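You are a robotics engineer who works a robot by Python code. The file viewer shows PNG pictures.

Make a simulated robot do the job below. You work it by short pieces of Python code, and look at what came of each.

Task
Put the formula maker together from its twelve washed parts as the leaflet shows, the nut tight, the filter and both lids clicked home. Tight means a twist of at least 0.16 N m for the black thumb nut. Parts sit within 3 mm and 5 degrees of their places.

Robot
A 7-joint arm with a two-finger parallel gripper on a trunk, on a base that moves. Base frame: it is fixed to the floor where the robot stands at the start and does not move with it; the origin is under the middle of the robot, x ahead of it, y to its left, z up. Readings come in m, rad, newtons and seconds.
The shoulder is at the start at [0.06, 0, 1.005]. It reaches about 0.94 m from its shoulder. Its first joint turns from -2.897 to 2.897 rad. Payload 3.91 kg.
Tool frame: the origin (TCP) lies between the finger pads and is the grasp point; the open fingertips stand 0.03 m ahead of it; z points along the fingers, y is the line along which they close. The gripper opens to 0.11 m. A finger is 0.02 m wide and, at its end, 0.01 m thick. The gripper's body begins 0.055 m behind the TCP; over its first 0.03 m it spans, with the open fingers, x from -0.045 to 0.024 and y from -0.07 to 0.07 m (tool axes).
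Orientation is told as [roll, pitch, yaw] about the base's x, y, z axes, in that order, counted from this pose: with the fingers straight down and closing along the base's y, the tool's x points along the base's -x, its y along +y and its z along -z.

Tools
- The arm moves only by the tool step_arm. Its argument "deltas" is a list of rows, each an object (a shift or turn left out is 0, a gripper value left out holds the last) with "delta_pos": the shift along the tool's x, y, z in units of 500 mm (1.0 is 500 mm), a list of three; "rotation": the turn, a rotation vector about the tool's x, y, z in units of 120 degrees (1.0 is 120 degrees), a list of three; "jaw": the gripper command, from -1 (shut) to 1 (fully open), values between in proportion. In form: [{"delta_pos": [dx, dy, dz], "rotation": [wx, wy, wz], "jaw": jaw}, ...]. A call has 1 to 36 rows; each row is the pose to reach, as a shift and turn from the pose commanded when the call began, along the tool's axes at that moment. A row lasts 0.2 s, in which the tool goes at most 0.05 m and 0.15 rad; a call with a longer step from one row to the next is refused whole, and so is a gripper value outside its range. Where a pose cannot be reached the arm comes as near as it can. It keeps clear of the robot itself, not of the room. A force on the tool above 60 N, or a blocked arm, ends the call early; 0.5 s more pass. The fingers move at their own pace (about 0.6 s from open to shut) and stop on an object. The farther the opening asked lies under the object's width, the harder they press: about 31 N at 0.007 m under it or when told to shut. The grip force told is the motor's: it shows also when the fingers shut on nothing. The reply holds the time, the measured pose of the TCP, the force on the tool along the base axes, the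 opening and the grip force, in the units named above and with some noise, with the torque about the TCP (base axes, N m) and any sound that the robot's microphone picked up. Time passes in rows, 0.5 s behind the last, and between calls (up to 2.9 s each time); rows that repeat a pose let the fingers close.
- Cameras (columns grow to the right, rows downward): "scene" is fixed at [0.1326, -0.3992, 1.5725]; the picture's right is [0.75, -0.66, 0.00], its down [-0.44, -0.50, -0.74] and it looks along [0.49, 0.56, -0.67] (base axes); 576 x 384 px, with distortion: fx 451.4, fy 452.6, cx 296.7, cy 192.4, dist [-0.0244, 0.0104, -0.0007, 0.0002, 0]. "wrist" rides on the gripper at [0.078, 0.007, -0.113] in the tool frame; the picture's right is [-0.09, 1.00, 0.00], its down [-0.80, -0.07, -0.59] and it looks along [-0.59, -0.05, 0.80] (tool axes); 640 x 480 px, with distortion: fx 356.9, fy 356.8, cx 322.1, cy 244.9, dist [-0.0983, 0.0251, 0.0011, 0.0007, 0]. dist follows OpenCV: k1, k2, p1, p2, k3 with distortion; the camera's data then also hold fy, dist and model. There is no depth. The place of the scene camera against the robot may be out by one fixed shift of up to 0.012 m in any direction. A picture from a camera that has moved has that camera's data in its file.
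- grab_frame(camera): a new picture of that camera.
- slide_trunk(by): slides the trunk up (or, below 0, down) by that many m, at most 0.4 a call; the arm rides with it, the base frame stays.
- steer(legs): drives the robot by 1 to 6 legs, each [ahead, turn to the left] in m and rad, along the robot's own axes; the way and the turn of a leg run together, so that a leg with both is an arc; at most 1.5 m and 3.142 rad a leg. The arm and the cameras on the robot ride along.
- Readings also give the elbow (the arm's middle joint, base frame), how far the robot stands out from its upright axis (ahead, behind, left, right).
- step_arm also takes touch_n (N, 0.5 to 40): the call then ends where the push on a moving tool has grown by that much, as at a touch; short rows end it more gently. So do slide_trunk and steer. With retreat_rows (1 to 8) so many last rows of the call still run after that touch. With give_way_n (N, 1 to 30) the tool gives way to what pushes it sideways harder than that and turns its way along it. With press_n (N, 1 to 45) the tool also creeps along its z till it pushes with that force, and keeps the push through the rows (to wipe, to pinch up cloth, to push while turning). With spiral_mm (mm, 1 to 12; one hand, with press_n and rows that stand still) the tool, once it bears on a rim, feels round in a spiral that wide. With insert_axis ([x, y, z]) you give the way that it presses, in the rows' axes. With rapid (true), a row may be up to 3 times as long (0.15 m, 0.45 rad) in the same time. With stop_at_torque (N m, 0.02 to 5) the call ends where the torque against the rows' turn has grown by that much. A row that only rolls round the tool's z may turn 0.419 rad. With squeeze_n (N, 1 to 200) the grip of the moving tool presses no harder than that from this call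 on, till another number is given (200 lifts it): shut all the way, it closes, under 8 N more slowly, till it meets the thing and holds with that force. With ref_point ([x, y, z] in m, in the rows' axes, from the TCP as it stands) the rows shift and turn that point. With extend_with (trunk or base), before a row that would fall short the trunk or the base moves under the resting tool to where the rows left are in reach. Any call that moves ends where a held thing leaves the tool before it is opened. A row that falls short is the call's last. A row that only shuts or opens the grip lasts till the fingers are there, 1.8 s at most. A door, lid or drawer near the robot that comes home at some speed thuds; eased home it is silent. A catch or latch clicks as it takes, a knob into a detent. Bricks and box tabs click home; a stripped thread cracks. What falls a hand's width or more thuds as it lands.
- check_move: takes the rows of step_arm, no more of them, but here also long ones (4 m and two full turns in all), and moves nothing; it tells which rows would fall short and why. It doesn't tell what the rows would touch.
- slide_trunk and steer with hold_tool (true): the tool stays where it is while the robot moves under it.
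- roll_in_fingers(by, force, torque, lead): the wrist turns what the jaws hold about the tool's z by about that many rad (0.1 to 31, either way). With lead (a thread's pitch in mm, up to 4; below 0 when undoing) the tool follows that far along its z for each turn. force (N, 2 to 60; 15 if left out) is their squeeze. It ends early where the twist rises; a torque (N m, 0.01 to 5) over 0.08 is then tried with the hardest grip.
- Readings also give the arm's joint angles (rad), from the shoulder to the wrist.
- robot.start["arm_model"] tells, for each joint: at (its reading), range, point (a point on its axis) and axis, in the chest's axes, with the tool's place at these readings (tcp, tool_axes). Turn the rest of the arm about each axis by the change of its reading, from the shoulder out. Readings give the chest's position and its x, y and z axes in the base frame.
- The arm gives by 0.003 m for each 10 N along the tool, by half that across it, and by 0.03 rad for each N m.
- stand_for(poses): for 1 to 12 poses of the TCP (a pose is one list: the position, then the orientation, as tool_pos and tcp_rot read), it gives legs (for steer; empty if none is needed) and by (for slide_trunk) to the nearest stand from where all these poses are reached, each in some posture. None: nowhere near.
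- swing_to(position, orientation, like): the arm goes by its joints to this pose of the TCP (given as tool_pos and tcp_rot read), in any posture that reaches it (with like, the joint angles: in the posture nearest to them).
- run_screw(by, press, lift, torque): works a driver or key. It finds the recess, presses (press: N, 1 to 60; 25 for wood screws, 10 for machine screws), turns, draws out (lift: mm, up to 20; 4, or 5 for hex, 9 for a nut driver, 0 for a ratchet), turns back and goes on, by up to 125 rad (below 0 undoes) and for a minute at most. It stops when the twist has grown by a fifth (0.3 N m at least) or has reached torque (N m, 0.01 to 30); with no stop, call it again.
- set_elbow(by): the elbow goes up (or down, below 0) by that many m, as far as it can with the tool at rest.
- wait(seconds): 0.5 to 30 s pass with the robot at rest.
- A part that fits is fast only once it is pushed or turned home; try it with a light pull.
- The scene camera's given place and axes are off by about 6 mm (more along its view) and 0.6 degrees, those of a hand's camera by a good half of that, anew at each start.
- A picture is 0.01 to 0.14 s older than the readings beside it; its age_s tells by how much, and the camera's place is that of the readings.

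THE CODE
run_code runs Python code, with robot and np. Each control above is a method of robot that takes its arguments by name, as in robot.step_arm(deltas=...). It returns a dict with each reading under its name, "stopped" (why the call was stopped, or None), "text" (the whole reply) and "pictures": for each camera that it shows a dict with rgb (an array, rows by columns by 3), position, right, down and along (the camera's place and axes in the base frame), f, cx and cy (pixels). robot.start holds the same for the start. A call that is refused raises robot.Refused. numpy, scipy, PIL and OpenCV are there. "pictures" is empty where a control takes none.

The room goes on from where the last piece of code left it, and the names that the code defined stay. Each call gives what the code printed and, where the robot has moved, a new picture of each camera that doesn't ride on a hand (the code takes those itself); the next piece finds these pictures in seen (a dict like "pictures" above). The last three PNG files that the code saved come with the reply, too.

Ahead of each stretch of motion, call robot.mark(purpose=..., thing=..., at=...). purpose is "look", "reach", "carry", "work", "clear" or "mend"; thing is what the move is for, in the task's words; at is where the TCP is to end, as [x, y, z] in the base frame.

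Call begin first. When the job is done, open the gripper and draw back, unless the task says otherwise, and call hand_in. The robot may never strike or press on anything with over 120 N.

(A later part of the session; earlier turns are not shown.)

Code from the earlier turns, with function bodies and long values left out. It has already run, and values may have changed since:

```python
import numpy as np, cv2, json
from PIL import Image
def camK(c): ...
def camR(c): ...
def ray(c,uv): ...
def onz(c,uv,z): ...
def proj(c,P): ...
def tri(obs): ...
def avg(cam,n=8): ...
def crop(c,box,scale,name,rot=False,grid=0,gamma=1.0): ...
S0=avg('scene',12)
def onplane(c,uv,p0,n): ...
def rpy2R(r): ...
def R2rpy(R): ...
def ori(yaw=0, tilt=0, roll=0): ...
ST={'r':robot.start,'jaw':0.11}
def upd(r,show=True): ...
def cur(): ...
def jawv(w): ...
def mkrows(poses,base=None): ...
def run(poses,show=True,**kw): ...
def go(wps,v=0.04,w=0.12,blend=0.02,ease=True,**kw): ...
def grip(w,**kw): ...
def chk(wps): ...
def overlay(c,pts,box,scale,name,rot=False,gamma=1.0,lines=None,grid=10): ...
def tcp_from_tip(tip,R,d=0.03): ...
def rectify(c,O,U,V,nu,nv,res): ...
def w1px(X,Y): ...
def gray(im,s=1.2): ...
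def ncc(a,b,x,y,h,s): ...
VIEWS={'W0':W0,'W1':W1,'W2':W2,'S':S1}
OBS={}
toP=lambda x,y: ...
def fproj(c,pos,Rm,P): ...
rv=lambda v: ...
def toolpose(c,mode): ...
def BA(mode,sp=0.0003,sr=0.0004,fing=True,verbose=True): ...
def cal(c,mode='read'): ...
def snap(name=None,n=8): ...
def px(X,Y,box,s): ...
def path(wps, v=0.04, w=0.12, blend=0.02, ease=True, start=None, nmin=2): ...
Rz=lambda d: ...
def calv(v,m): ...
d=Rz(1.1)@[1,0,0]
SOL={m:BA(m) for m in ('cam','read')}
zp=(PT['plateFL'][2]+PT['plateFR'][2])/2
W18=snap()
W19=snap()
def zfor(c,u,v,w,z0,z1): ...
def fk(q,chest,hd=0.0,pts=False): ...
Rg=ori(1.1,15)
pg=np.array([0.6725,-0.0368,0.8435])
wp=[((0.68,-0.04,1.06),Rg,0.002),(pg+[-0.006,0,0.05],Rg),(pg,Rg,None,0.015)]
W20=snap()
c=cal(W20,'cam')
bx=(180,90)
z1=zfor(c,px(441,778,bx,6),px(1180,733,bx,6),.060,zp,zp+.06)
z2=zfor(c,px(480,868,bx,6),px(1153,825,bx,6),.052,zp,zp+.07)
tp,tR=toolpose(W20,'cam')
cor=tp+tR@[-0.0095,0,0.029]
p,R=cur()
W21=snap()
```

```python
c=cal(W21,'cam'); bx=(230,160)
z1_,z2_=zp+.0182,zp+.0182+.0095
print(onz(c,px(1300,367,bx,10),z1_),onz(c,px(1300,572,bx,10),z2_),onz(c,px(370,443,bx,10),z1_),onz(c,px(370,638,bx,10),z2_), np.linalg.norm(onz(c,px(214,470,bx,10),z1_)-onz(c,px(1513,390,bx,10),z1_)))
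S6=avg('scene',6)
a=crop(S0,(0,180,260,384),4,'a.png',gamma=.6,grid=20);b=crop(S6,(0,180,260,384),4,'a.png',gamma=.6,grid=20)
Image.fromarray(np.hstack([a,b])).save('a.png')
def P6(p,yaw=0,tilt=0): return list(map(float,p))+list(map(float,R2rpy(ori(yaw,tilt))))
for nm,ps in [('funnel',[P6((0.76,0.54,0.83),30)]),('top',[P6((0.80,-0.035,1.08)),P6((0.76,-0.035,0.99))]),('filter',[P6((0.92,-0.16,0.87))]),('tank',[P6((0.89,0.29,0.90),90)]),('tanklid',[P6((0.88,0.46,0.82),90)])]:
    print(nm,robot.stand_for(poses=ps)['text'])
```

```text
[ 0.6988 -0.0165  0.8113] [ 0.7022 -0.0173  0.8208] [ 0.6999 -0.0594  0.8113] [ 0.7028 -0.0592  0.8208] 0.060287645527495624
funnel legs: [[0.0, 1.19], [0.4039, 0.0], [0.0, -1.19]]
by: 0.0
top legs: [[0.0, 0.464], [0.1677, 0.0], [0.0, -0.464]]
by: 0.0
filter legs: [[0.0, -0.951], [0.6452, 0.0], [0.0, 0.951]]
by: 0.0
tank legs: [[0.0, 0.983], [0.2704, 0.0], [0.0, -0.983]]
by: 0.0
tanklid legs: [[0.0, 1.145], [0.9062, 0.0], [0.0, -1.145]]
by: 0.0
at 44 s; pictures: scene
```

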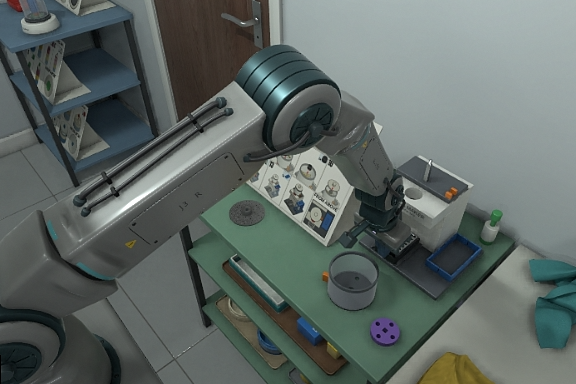

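View /workdir/runs/start0/a.png

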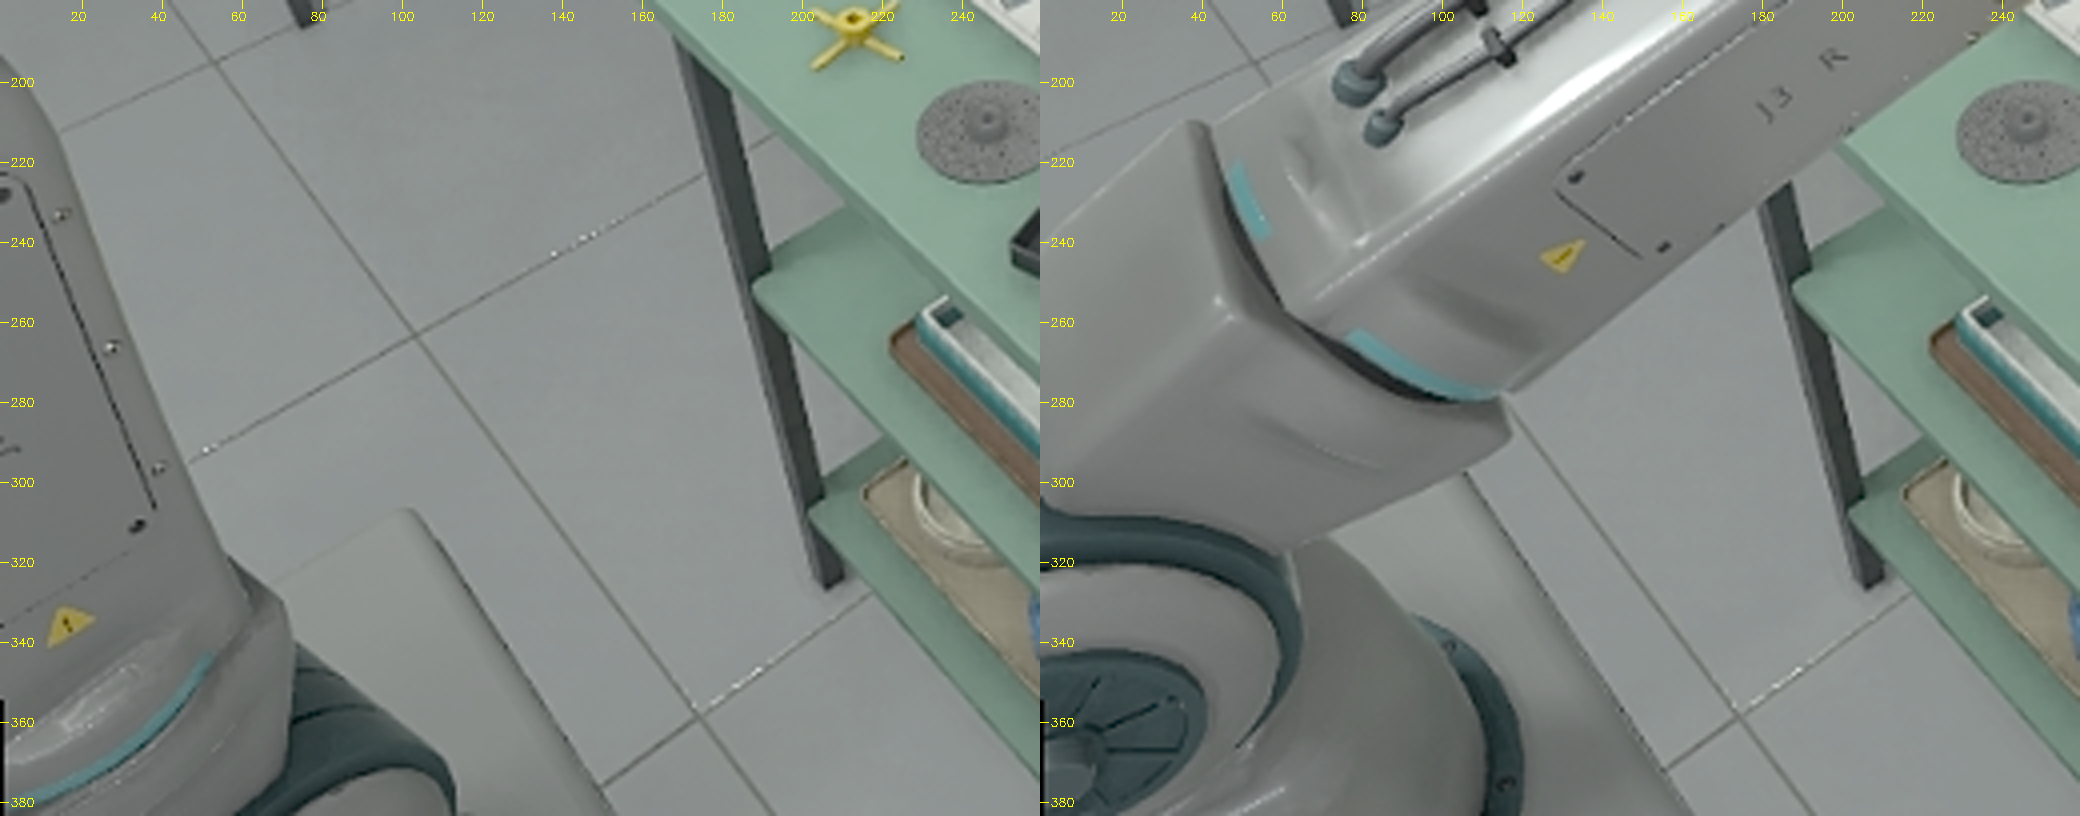

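```python
p,R=cur()
robot.mark(purpose='clear',thing='grate',at=[0.46,0.05,1.15])
r=go([(p+[-0.012,0,0.012],R),((0.65,-0.03,0.93),ori(1,12),0.066),((0.46,0.05,1.15),ori(0,-11))],v=0.045,blend=0.02)
W22=snap()
crop(W22,(0,0,640,330),3,'a.png',gamma=.7,grid=20)
print(ST['r']['stands out'])
```

```text
t 46.3 pos [0.4581, 0.0502, 1.1516] rpy [-0.2 10.9 -0.2] F [-1.3, -0.2, 0.0] T [-0.03, 0.0, 0.02] open 0.0656 grip 0.0 stop: None
    joint angles: [0.225, 0.272, 0.4, 1.93, -0.084, 1.148, 0.215]
    joints allow a turn about the tool's z of: [2.967, -4.189]
cam-read offset mm [ 0.2782  0.7853 -0.6374]
[0.55, 0.25, 0.258, 0.258]
at 46 s; pictures: scene, a.png
```

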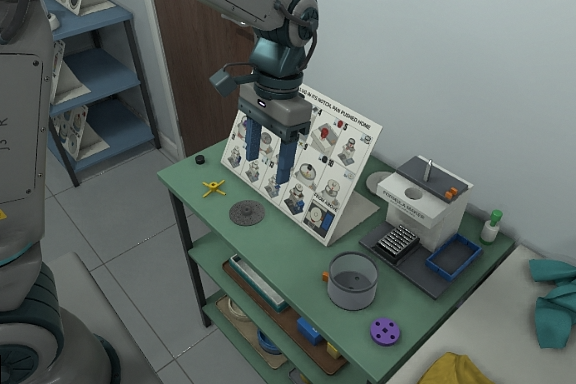

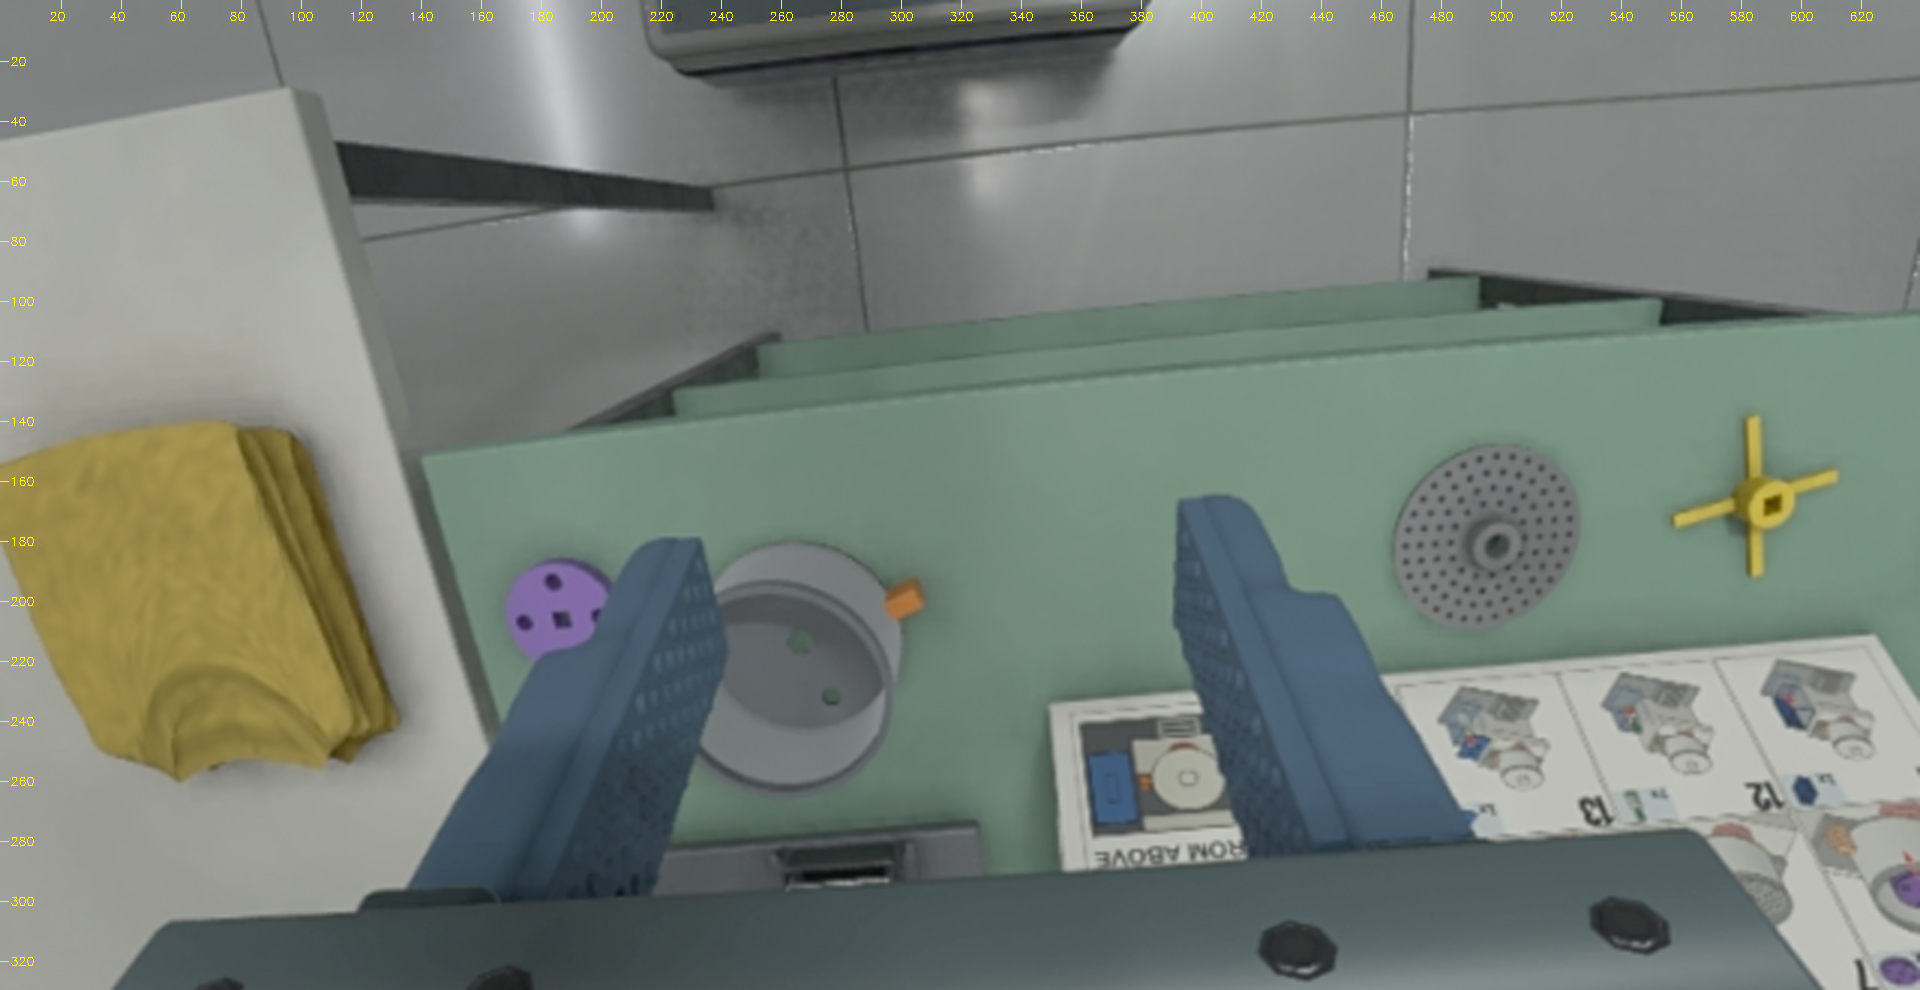

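```python
c=cal(W22,'cam'); f3=lambda X,Y:px(X,Y,(0,0),3)
for z in (0.03,0.1,0.2,0.25): print(z,onz(c,f3(690,76),z),onz(c,f3(1120,38),z),onz(c,f3(645,30),z),onz(c,f3(1150,5),z),onz(c,f3(900,50),z))
print('white',onz(c,f3(290,87),.80),onz(c,f3(713,200),0),'table',onz(c,f3(424,456),.7815),onz(c,f3(1900,314),.7815),'legs',onz(c,f3(778,333),0),onz(c,f3(1430,270),0))
S7=avg('scene',6); cs_=cal(S7,'cam')
print('chest corner',[(z,onz(cs_,(102,307),z),onz(cs_,(73,251),z+.158)) for z in (.75,.78,.8,.82)])
def sim(legs,p=(0,0,0)):
    x,y,h=p; out=[]
    for a,t in legs:
        for i in range(50):
            h+=t/100; x+=a/50*np.cos(h); y+=a/50*np.sin(h); h+=t/100; out.append((x,y,h))
    return np.array(out)
def outline(rc=0.05):
    P=[]
    for sx,sy,a0 in ((1,1,0),(-1,1,90),(-1,-1,180),(1,-1,270)):
        for a in np.radians(np.linspace(a0,a0+90,8)): P.append((sx*(.25-rc)+rc*np.cos(a),sy*(.258-rc)+rc*np.sin(a)))
    return np.array(P)
def clear(tr):
    m1=m2=9
    for x,y,h in tr:
        Q=outline()@np.array([[np.cos(h),np.sin(h)],[-np.sin(h),np.cos(h)]])+[x,y]
        m1=min(m1,(0.464-Q[:,0]).min()); m2=min(m2,np.hypot(np.maximum(0.31-Q[:,0],0),np.maximum(Q[:,1]+0.19,0)).min())
    return round(m1,3),round(m2,3)
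for legs in ([[0,1.31],[0.06,0],[0.249,-1.31]],[[0,1.2],[0.13,0],[0.18,-1.2]],[[0.04,1.2],[0.10,0],[0.17,-1.2]]):
    t=sim(legs); print(t[-1],clear(t))
```

```text
0.03 [ 0.2291 -0.2311  0.03  ] [0.2347 0.21   0.03  ] [ 0.1817 -0.2702  0.03  ] [0.2069 0.2411 0.03  ] [ 0.2273 -0.0128  0.03  ]
0.1 [ 0.2391 -0.2147  0.1   ] [0.2444 0.2015 0.1   ] [ 0.1944 -0.2516  0.1   ] [0.2182 0.2309 0.1   ] [ 0.2374 -0.0087  0.1   ]
0.2 [ 0.2534 -0.1912  0.2   ] [0.2582 0.1895 0.2   ] [ 0.2125 -0.2249  0.2   ] [0.2343 0.2164 0.2   ] [ 0.2518 -0.0027  0.2   ]
0.25 [ 0.2606 -0.1794  0.25  ] [0.2651 0.1835 0.25  ] [ 0.2215 -0.2116  0.25  ] [0.2423 0.2091 0.25  ] [0.259  0.0002 0.25  ]
white [ 0.3226 -0.2141  0.8   ] [ 0.3488 -0.2337  0.    ] table [ 0.4778 -0.2086  0.7815] [0.4636 0.4689 0.7815] legs [ 0.4954 -0.1828  0.    ] [0.4817 0.5522 0.    ]
chest corner [(0.75, array([0.1718, 0.2883, 0.75  ]), array([0.1732, 0.315 , 0.908 ])), (0.78, array([0.1702, 0.2634, 0.78  ]), array([0.1712, 0.283 , 0.938 ])), (0.8, array([0.1691, 0.2469, 0.8   ]), array([0.1698, 0.2617, 0.958 ])), (0.82, array([0.168 , 0.2303, 0.82  ]), array([0.1684, 0.2404, 0.978 ]))]
[0.1991 0.199  0.    ] (np.float64(0.014), np.float64(0.025))
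[ 0.1869  0.2168 -0.    ] (np.float64(0.019), np.float64(0.025))
[ 0.1993  0.2048 -0.    ] (np.float64(0.004), np.float64(0.019))
at 46 s; pictures: none, as the robot has not moved
```

```python
robot.mark(purpose='reach',thing='funnel (drive to a stand that reaches the back row)',at=[0.65,0.27,1.15])
r=upd(robot.steer(legs=[[0,1.2],[0.13,0],[0.183,-1.2]]))
print(r['robot x, y, heading'],r['chest position'],r['chest axes'],r['stands out'])
W23=snap()
crop(W23,(0,0,640,330),3,'a.png',gamma=.7,grid=20)
```

```text
t 53.4 pos [0.6498, 0.2621, 1.1529] rpy [-0.3 10.9 -0.7] F [0.7, -0.4, 0.1] T [0.0, -0.01, -0.02] open 0.0656 grip 0.0 stop: None
    joint angles: [0.223, 0.272, 0.398, 1.929, -0.084, 1.152, 0.215]
[0.1916, 0.2161, -0.011] [0.1898, 0.2181, 1.1642] [[0.9999, -0.011, 0.0002], [0.011, 0.9999, -0.0001], [-0.0001, 0.0001, 1.0]] [0.55, 0.25, 0.258, 0.258]
cam-read offset mm [-1.1268  0.8519 -0.2324]
at 53 s; pictures: scene, a.png
```

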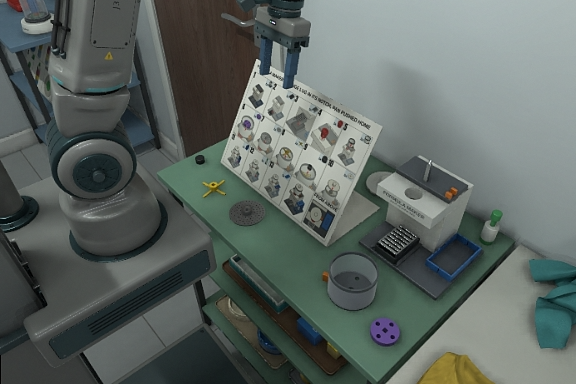

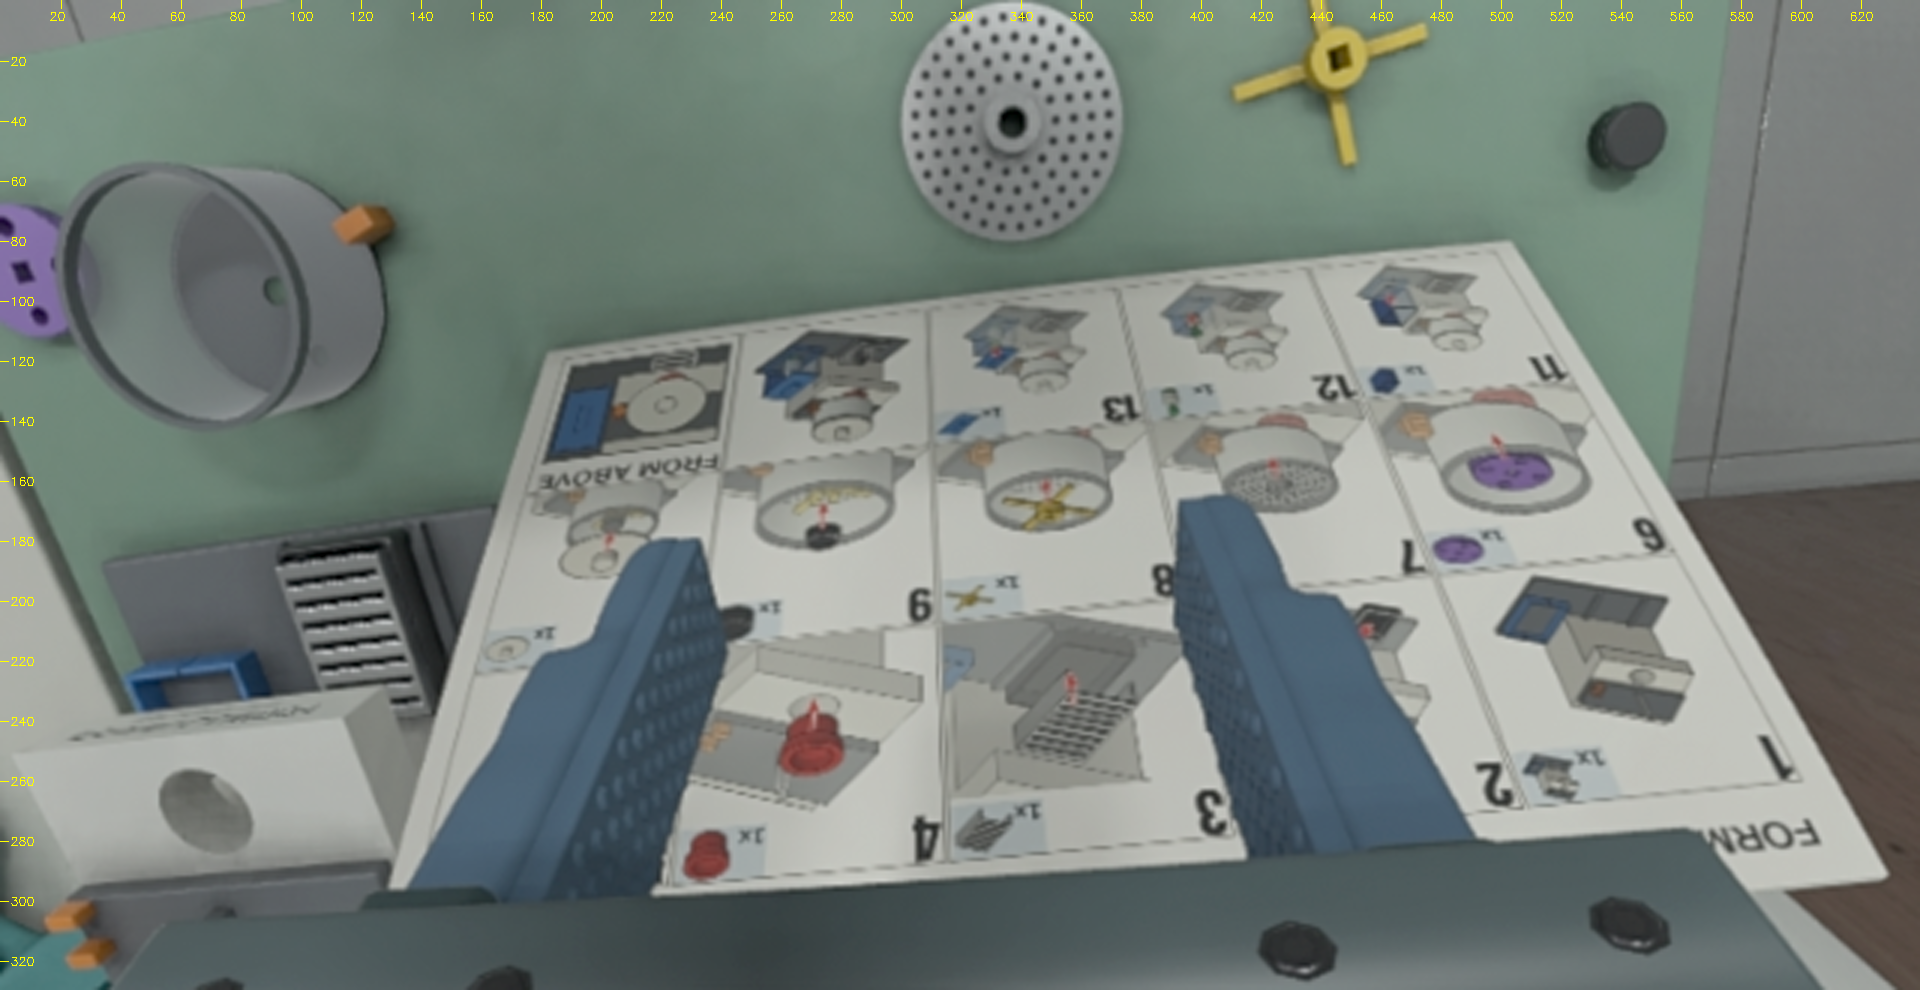

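```python
robot.mark(purpose='reach',thing='funnel',at=[0.73,0.56,1.12])
r=go([((0.73,0.56,1.12),ori(0,0))],v=0.045)
W24=snap()
crop(W24,(0,0,640,330),3,'a.png',gamma=.7,grid=20)
```

```text
t 55.8 pos [0.7296, 0.5608, 1.1204] rpy [ 0.2 -0.1 -0.2] F [0.1, -0.4, -0.3] T [0.03, 0.01, 0.0] open 0.0656 grip 0.1 stop: None
    joint angles: [-0.386, 0.679, 0.4, 1.379, -0.272, 1.136, 0.81]
    joints allow a turn about the tool's z of: [2.967, -4.189]
cam-read offset mm [ 0.1504  1.0109 -0.0655]
at 56 s; pictures: scene, a.png
```

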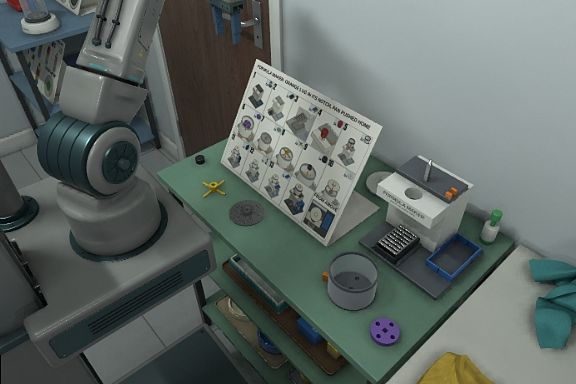

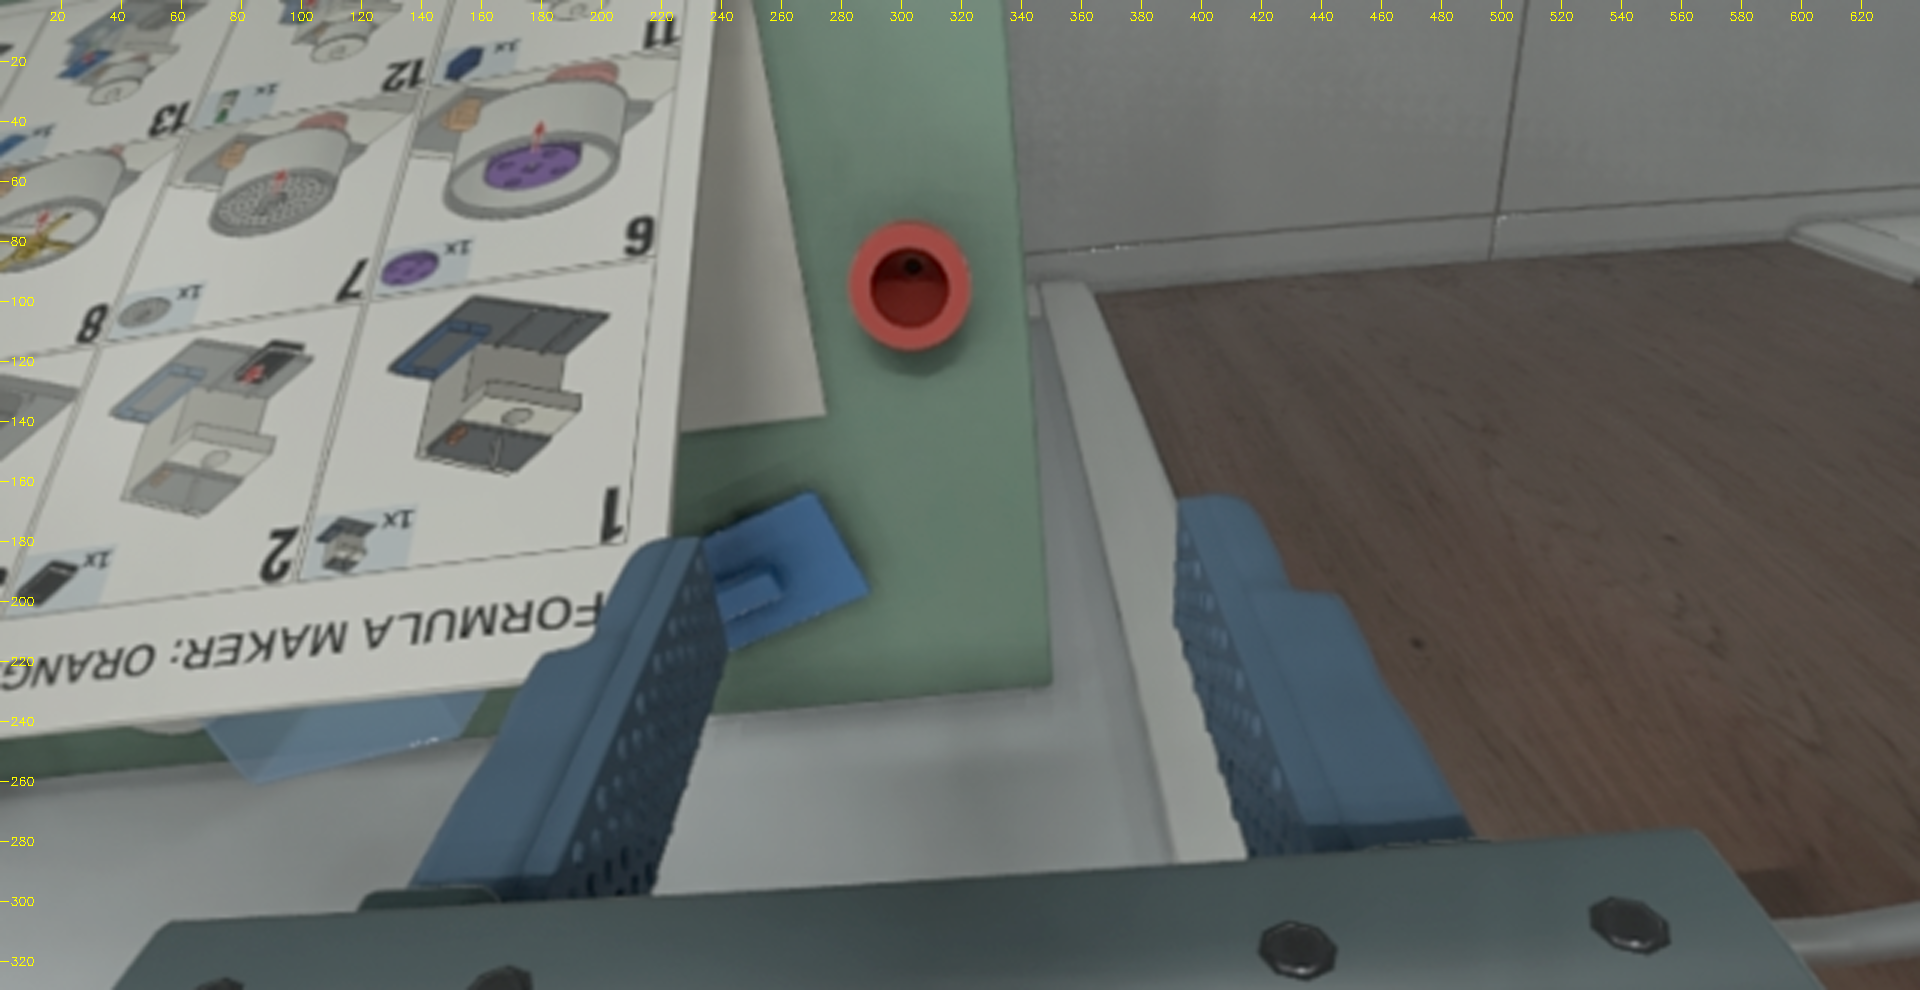

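```python
def leafplane(m='cam'):
    PT=SOL[m][1]; Q=np.array([PT[k] for k in PT if k[0]=='L' and k[1].isdigit()]); c0=Q.mean(0); n=np.linalg.svd(Q-c0)[2][2]; n*=np.sign(n[2])
    U=np.cross([0,0,1.],n); U/=np.linalg.norm(U); U*=-np.sign(U[1]); V=np.cross(U,n); V*=-np.sign(V[2]); return c0,n,U,V
def addleaf(name,W,thr=0.93,ref='W1'):
    VIEWS[name]=W; c0,n,U,V=leafplane(); O=c0-U*.25-V*.22
    a=gray(rectify(calv(ref,'cam'),O,U,V,1000,760,.0005),1.5); cw=cal(W,'cam'); b=gray(rectify(cw,O,U,V,1000,760,.0005),1.5); k=0
    for key,o in OBS.items():
        if key[0]=='L' and key[1].isdigit() and ref in o:
            P=onplane(calv(ref,'cam'),o[ref],c0,n); xf,yf=(P-O)@U/.0005,(P-O)@V/.0005; x,y=int(round(xf)),int(round(yf))
            mm=ncc(a,b,x,y,20,10)
            if mm and mm[2]>thr: o[name]=proj(cw,O+U*(mm[0]+xf-x)*.0005+V*(mm[1]+yf-y)*.0005)[0]; k+=1
    print(name,k)
for nme,W in (('W18',W18),('W19',W19),('W22',W22),('W23',W23),('W24',W24)): addleaf(nme,W)
crop(W18,(180,0,470,175),6,'a.png',gamma=.8,grid=10)
crop(W23,(0,220,150,335),10,'b.png',gamma=.8,grid=10)
crop(W24,(220,60,340,225),8,'c.png',gamma=.8,grid=10)
```

```text
W18 53
W19 44
W22 28
W23 77
W24 29
at 56 s; pictures: a.png, b.png, c.png
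```

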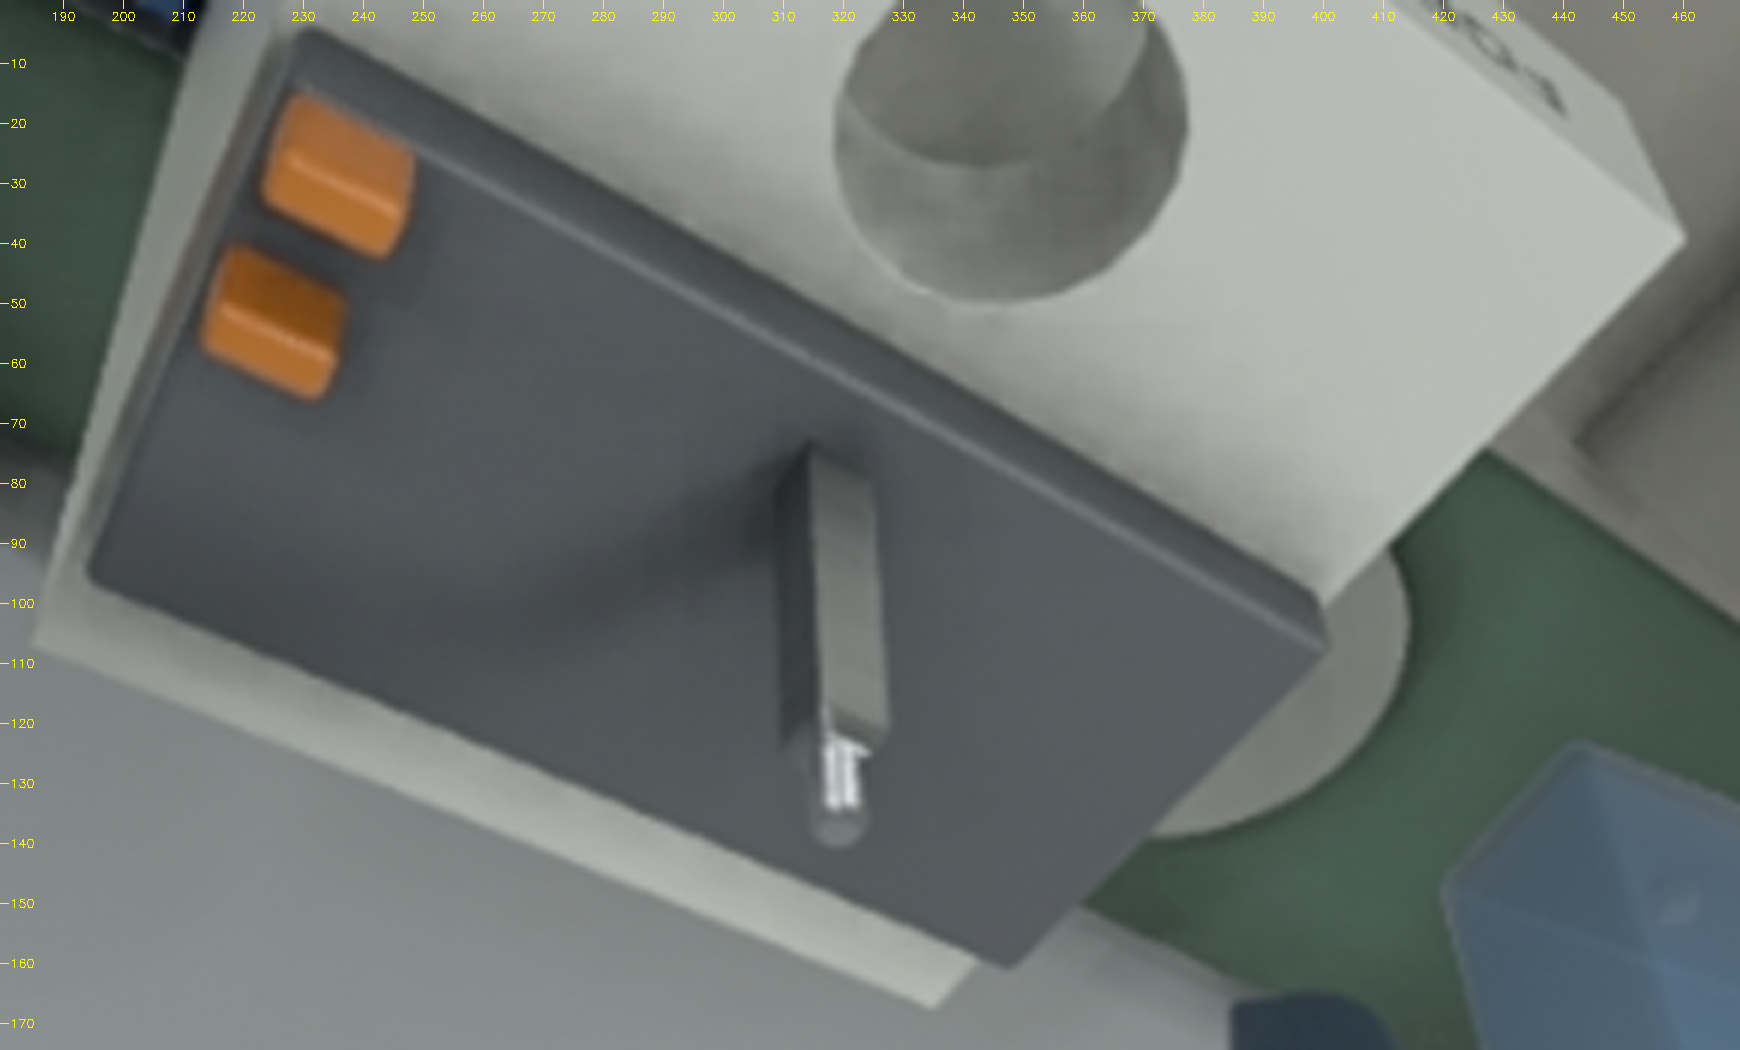

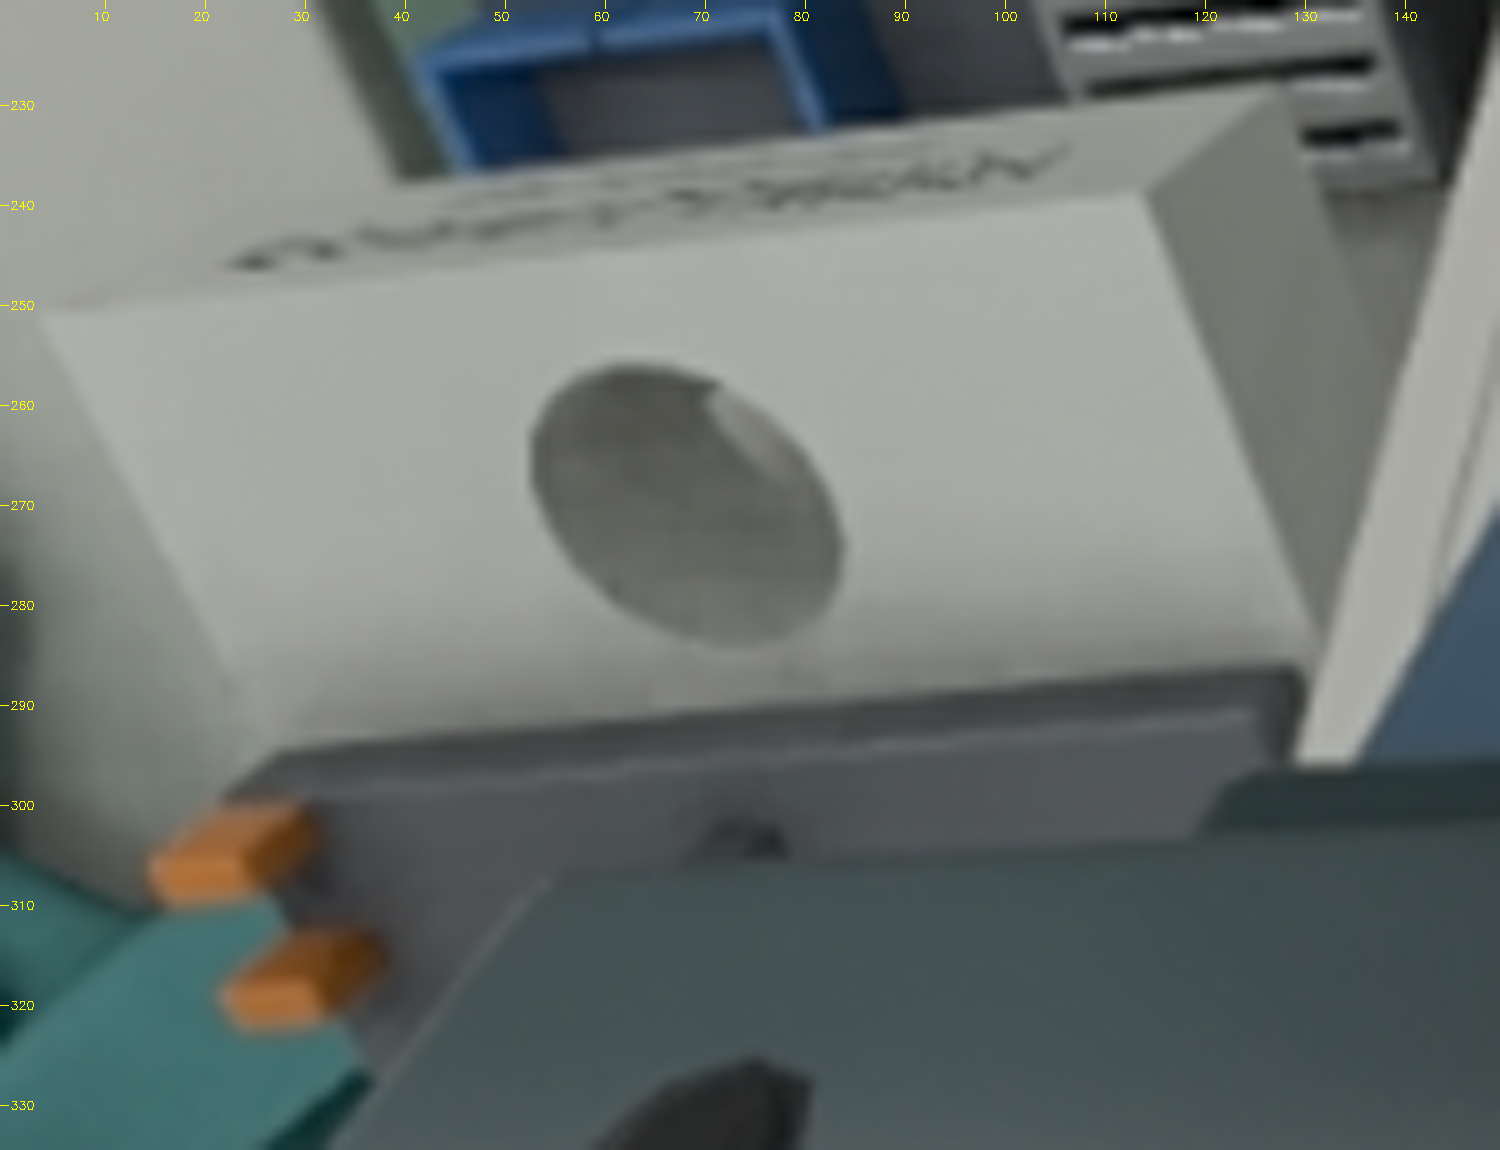

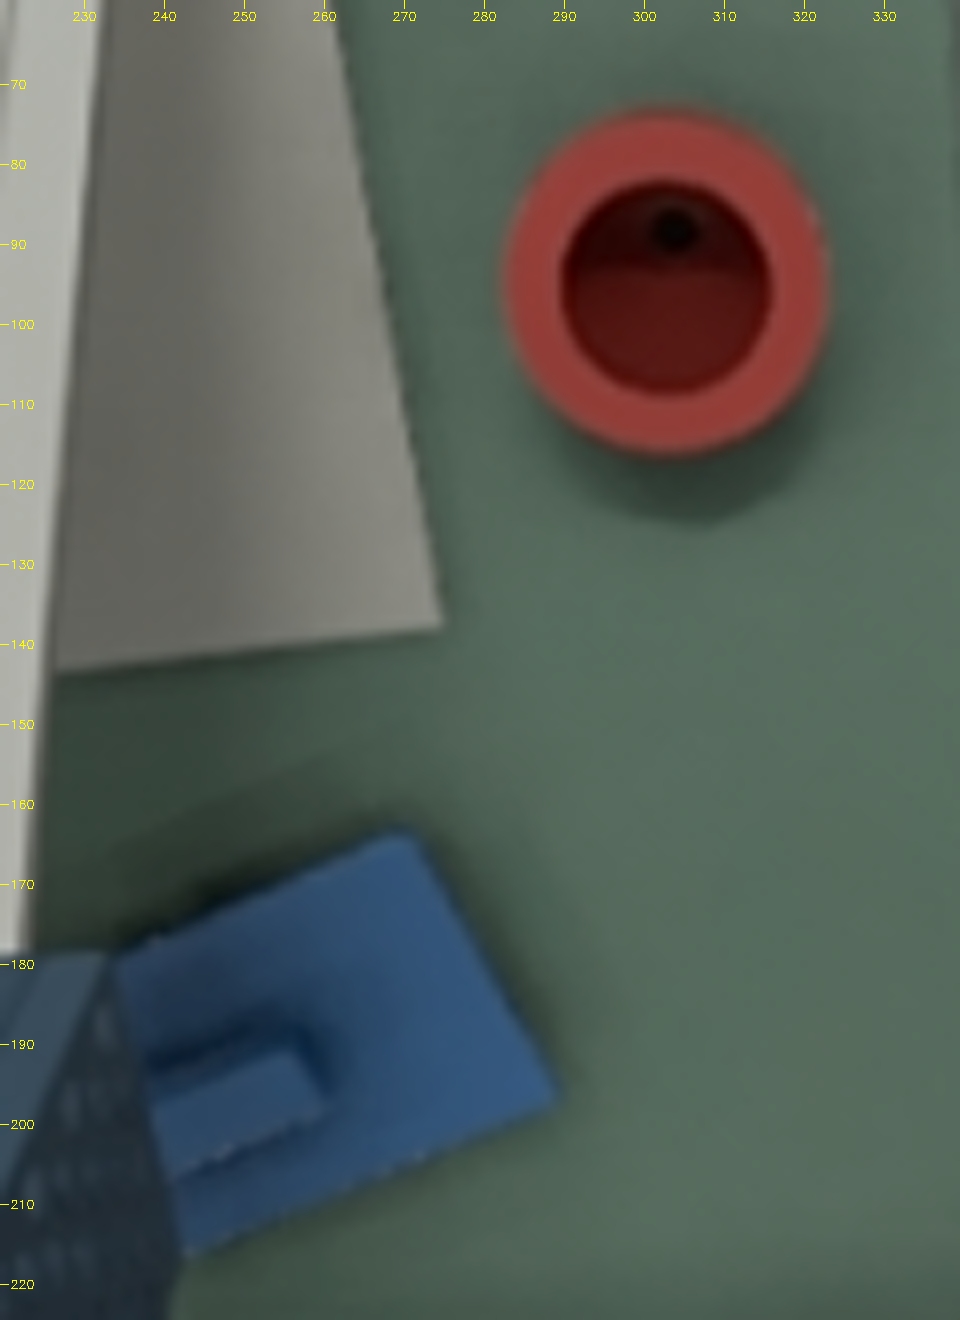

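```python
a18=lambda X,Y:px(X,Y,(180,0),6); a23=lambda X,Y:px(X,Y,(0,220),10)
OBS['headFLt']={'W18':a18(1687,238),'W23':a23(1145,193),'S':(377.5,183.3)}
OBS['headFRt']['W23']=a23(40,310); OBS['headFLb'].update({'W18':a18(1622,105),'W23':a23(1280,92)})
OBS['hole'].update({'W23':a23(688,505)})
OBS['blueFLt']['W23']=a23(778,8); OBS['blueFRt']['W23']=a23(414,55)
OBS['sptop']={'W18':a18(836,828),'W19':f3(941,14),'S':(430,159.5)}
OBS['nF']={'W18':a18(331,206),'W23':a23(207,880),'S':(448.3,193.2)}
OBS['nB']={'W18':a18(268,351),'W23':a23(277,1004),'S':(453.6,188.8)}
OBS['deckFL']={'W18':a18(1330,652),'W23':a23(1252,712),'S':(395.7,169.5)}
OBS['deckBL']={'W18':a18(1012,968),'W19':f3(1010,174)}
OBS['star']={'W22':f3(1772,504),'W23':f3(1339,57)}
OBS['hub'].update({'W22':f3(1497,546),'W23':f3(1012,122)})
OBS['wheel']={'W22':f3(561,620),'W23':f3(22,272),'W0':(176,168),'S':(385,329.7)}
OBS['nut']={'W23':f3(1634,134),'W1':w1px(47,898),'S':(200,158)}
OBS['plateFR']['W23']=f3(103,564); OBS['plateFL']['W22']=f3(978,829)
OBS['tlidBL']={'W24':px(563,1101,(220,60),8),'W19':px(1010,910,(390,40),9)}
OBS['tabBL']={'W24':f3(1052,684),'W19':px(950,1157,(390,40),9)}
OBS['leafTL']={'W19':f3(1857,625),'W23':f3(1888,877),'S':(257.5,58)}
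OBS['leafTR']={'W19':f3(1302,218),'W18':(482.5,216),'S':(382.5,126)}
import time;t0=time.time()
SOL={m:BA(m,sp=0.0006,sr=0.0007) for m in ('cam','read')}; print(time.time()-t0)
for k in SOL['cam'][1]:
    if k[0]!='L': print(k,SOL['cam'][1][k],SOL['read'][1][k])
```

```text
cam cost 65.3 n 828
 wrist [-4.3184  2.1442  3.2093 -4.0367 -4.1186 -5.2186] sd [0.536  0.1757 0.9394 0.8195 1.2834 0.9398]
 scene [-6.8493  3.6438  2.3724 -0.9547  1.0393  5.1816] fing [-0.4231  1.1884 -0.8239]
  W0 [-0.0377  0.8232 -0.0536  0.0026  0.0804  0.6992]
  W1 [ 0.0269 -0.9099  0.9646 -0.2534  0.0153 -0.0364]
  W2 [ 0.3004  0.9209 -0.4833  0.392  -0.1339 -0.6374]
  W3 [-0.1482 -0.193  -0.3331 -0.0435  0.1515  0.0851]
  W6 [-0.0781  0.0203  0.0086  0.0031 -0.0073  0.0422]
  W11 [ 0.3505 -0.3856  0.7286 -0.1183 -0.1166 -0.0515]
  W18 [-0.5996 -0.5586 -0.3393 -0.4831  0.0561  0.4021]
  W19 [ 0.7247 -0.2135 -0.0057  0.2249 -0.0785 -0.1868]
  W22 [-0.0904  0.1803  0.318   0.1704 -0.0328  0.1962]
  W23 [ 0.2181  0.1637 -0.5229  0.3489 -0.4209 -0.7925]
  W24 [-0.7605 -0.3022  0.0489 -0.3593  0.3273  0.0953]
read cost 75.7 n 828
 wrist [-4.8987  2.1432  4.5127 -3.6566 -4.6493 -5.014 ] sd [0.5457 0.1838 1.0578 0.8665 1.3607 0.9557]
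 scene [-6.2865  3.0126  1.2629 -1.1592 -0.1248  5.2436] fing [-0.507   0.8057 -0.7664]
  W0 [-0.9506 -0.2315 -1.376   0.2628  0.5906 -0.2342]
  W1 [ 0.8256 -0.3214 -0.398  -0.1719  0.1609 -0.1883]
  W2 [-0.277  -0.465   0.1628  0.2191 -0.2075 -0.0304]
  W3 [-0.1328 -0.5825 -0.4312 -0.02    0.1541 -0.1295]
  W6 [-0.3956 -0.7961  0.1741 -0.2023 -0.0053  0.0246]
  W11 [ 0.6269  0.5836  1.2144 -0.0663 -0.1304  0.0918]
  W18 [-0.2354 -0.3159  1.3079  0.5386  0.0432  0.1023]
  W19 [ 0.0716  0.483   0.0023  0.2493 -0.5638 -0.429 ]
  W22 [ 0.4098  0.482  -0.1066 -0.256  -0.1616  0.7447]
  W23 [-0.0458  0.9294 -0.4834  0.9562  0.0237 -0.3579]
  W24 [ 0.1823  0.4472  0.3447 -0.5454  0.4294  1.2392]
112.52759861946106
plateFR [ 0.6948 -0.1757  0.7939] [ 0.6974 -0.1761  0.7914]
plateFL [0.6908 0.0349 0.7934] [0.6926 0.0346 0.7923]
headFRt [ 0.7298 -0.1045  0.9462] [ 0.7318 -0.1049  0.945 ]
headFRb [ 0.7311 -0.1058  0.9164] [ 0.7331 -0.1062  0.9152]
headFLb [0.7279 0.0344 0.9163] [0.7299 0.0342 0.9152]
bodyFRb [ 0.7845 -0.1029  0.7985] [ 0.7867 -0.1032  0.7972]
blueFLt [ 0.7464 -0.1087  0.8135] [ 0.7487 -0.1091  0.8121]
blueFRt [ 0.7473 -0.1717  0.8125] [ 0.75   -0.1722  0.8102]
blueBRt [ 0.8676 -0.1709  0.8118] [ 0.8699 -0.1714  0.8105]
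hole [ 0.7606 -0.035   0.9455] [ 0.7626 -0.0353  0.9444]
grFR [0.5325 0.0489 0.8047] [0.5344 0.0486 0.803 ]
grFL [0.5265 0.1005 0.8048] [0.5285 0.1004 0.803 ]
grBR [0.6104 0.0589 0.8053] [0.6124 0.0586 0.8037]
grBL [0.6052 0.1096 0.8045] [0.6073 0.1093 0.8029]
grlegR [0.532  0.0504 0.7817] [0.534  0.05   0.7797]
grlegL [0.526  0.099  0.7818] [0.528  0.0989 0.7799]
lfc [0.6218 0.4872 0.7923] [0.6237 0.4871 0.791 ]
lfm [0.6232 0.4384 0.7958] [0.625  0.4383 0.7946]
hub [0.5567 0.2876 0.7952] [0.5585 0.2876 0.7938]
lfBR [0.6286 0.0855 0.793 ] [0.6311 0.0852 0.7911]
headFLt [0.7277 0.0346 0.9455] [0.7296 0.0344 0.9445]
sptop [ 0.7982 -0.0349  1.0153] [ 0.7999 -0.0351  1.0145]
nF [ 0.7919 -0.0949  0.9687] [ 0.7938 -0.095   0.9678]
nB [ 0.8092 -0.0945  0.969 ] [ 0.8111 -0.0946  0.9681]
deckFL [0.7856 0.033  0.9571] [0.7875 0.0328 0.9561]
deckBL [0.8575 0.0378 0.9514] [0.8592 0.0375 0.9508]
star [0.5438 0.4168 0.7967] [0.5456 0.4167 0.7954]
wheel [ 0.5601 -0.1567  0.7932] [ 0.5621 -0.1573  0.7913]
nut [0.5787 0.5386 0.7966] [0.5805 0.5386 0.7952]
tlidBL [0.8938 0.5078 0.792 ] [0.8957 0.5078 0.7912]
tabBL [0.9606 0.5902 0.78  ] [0.9625 0.5901 0.7794]
leafTL [0.7671 0.4974 1.0478] [0.7689 0.498  1.0464]
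leafTR [0.7765 0.0809 1.0441] [0.7783 0.0806 1.0431]
at 56 s; pictures: none, as the robot has not moved
```

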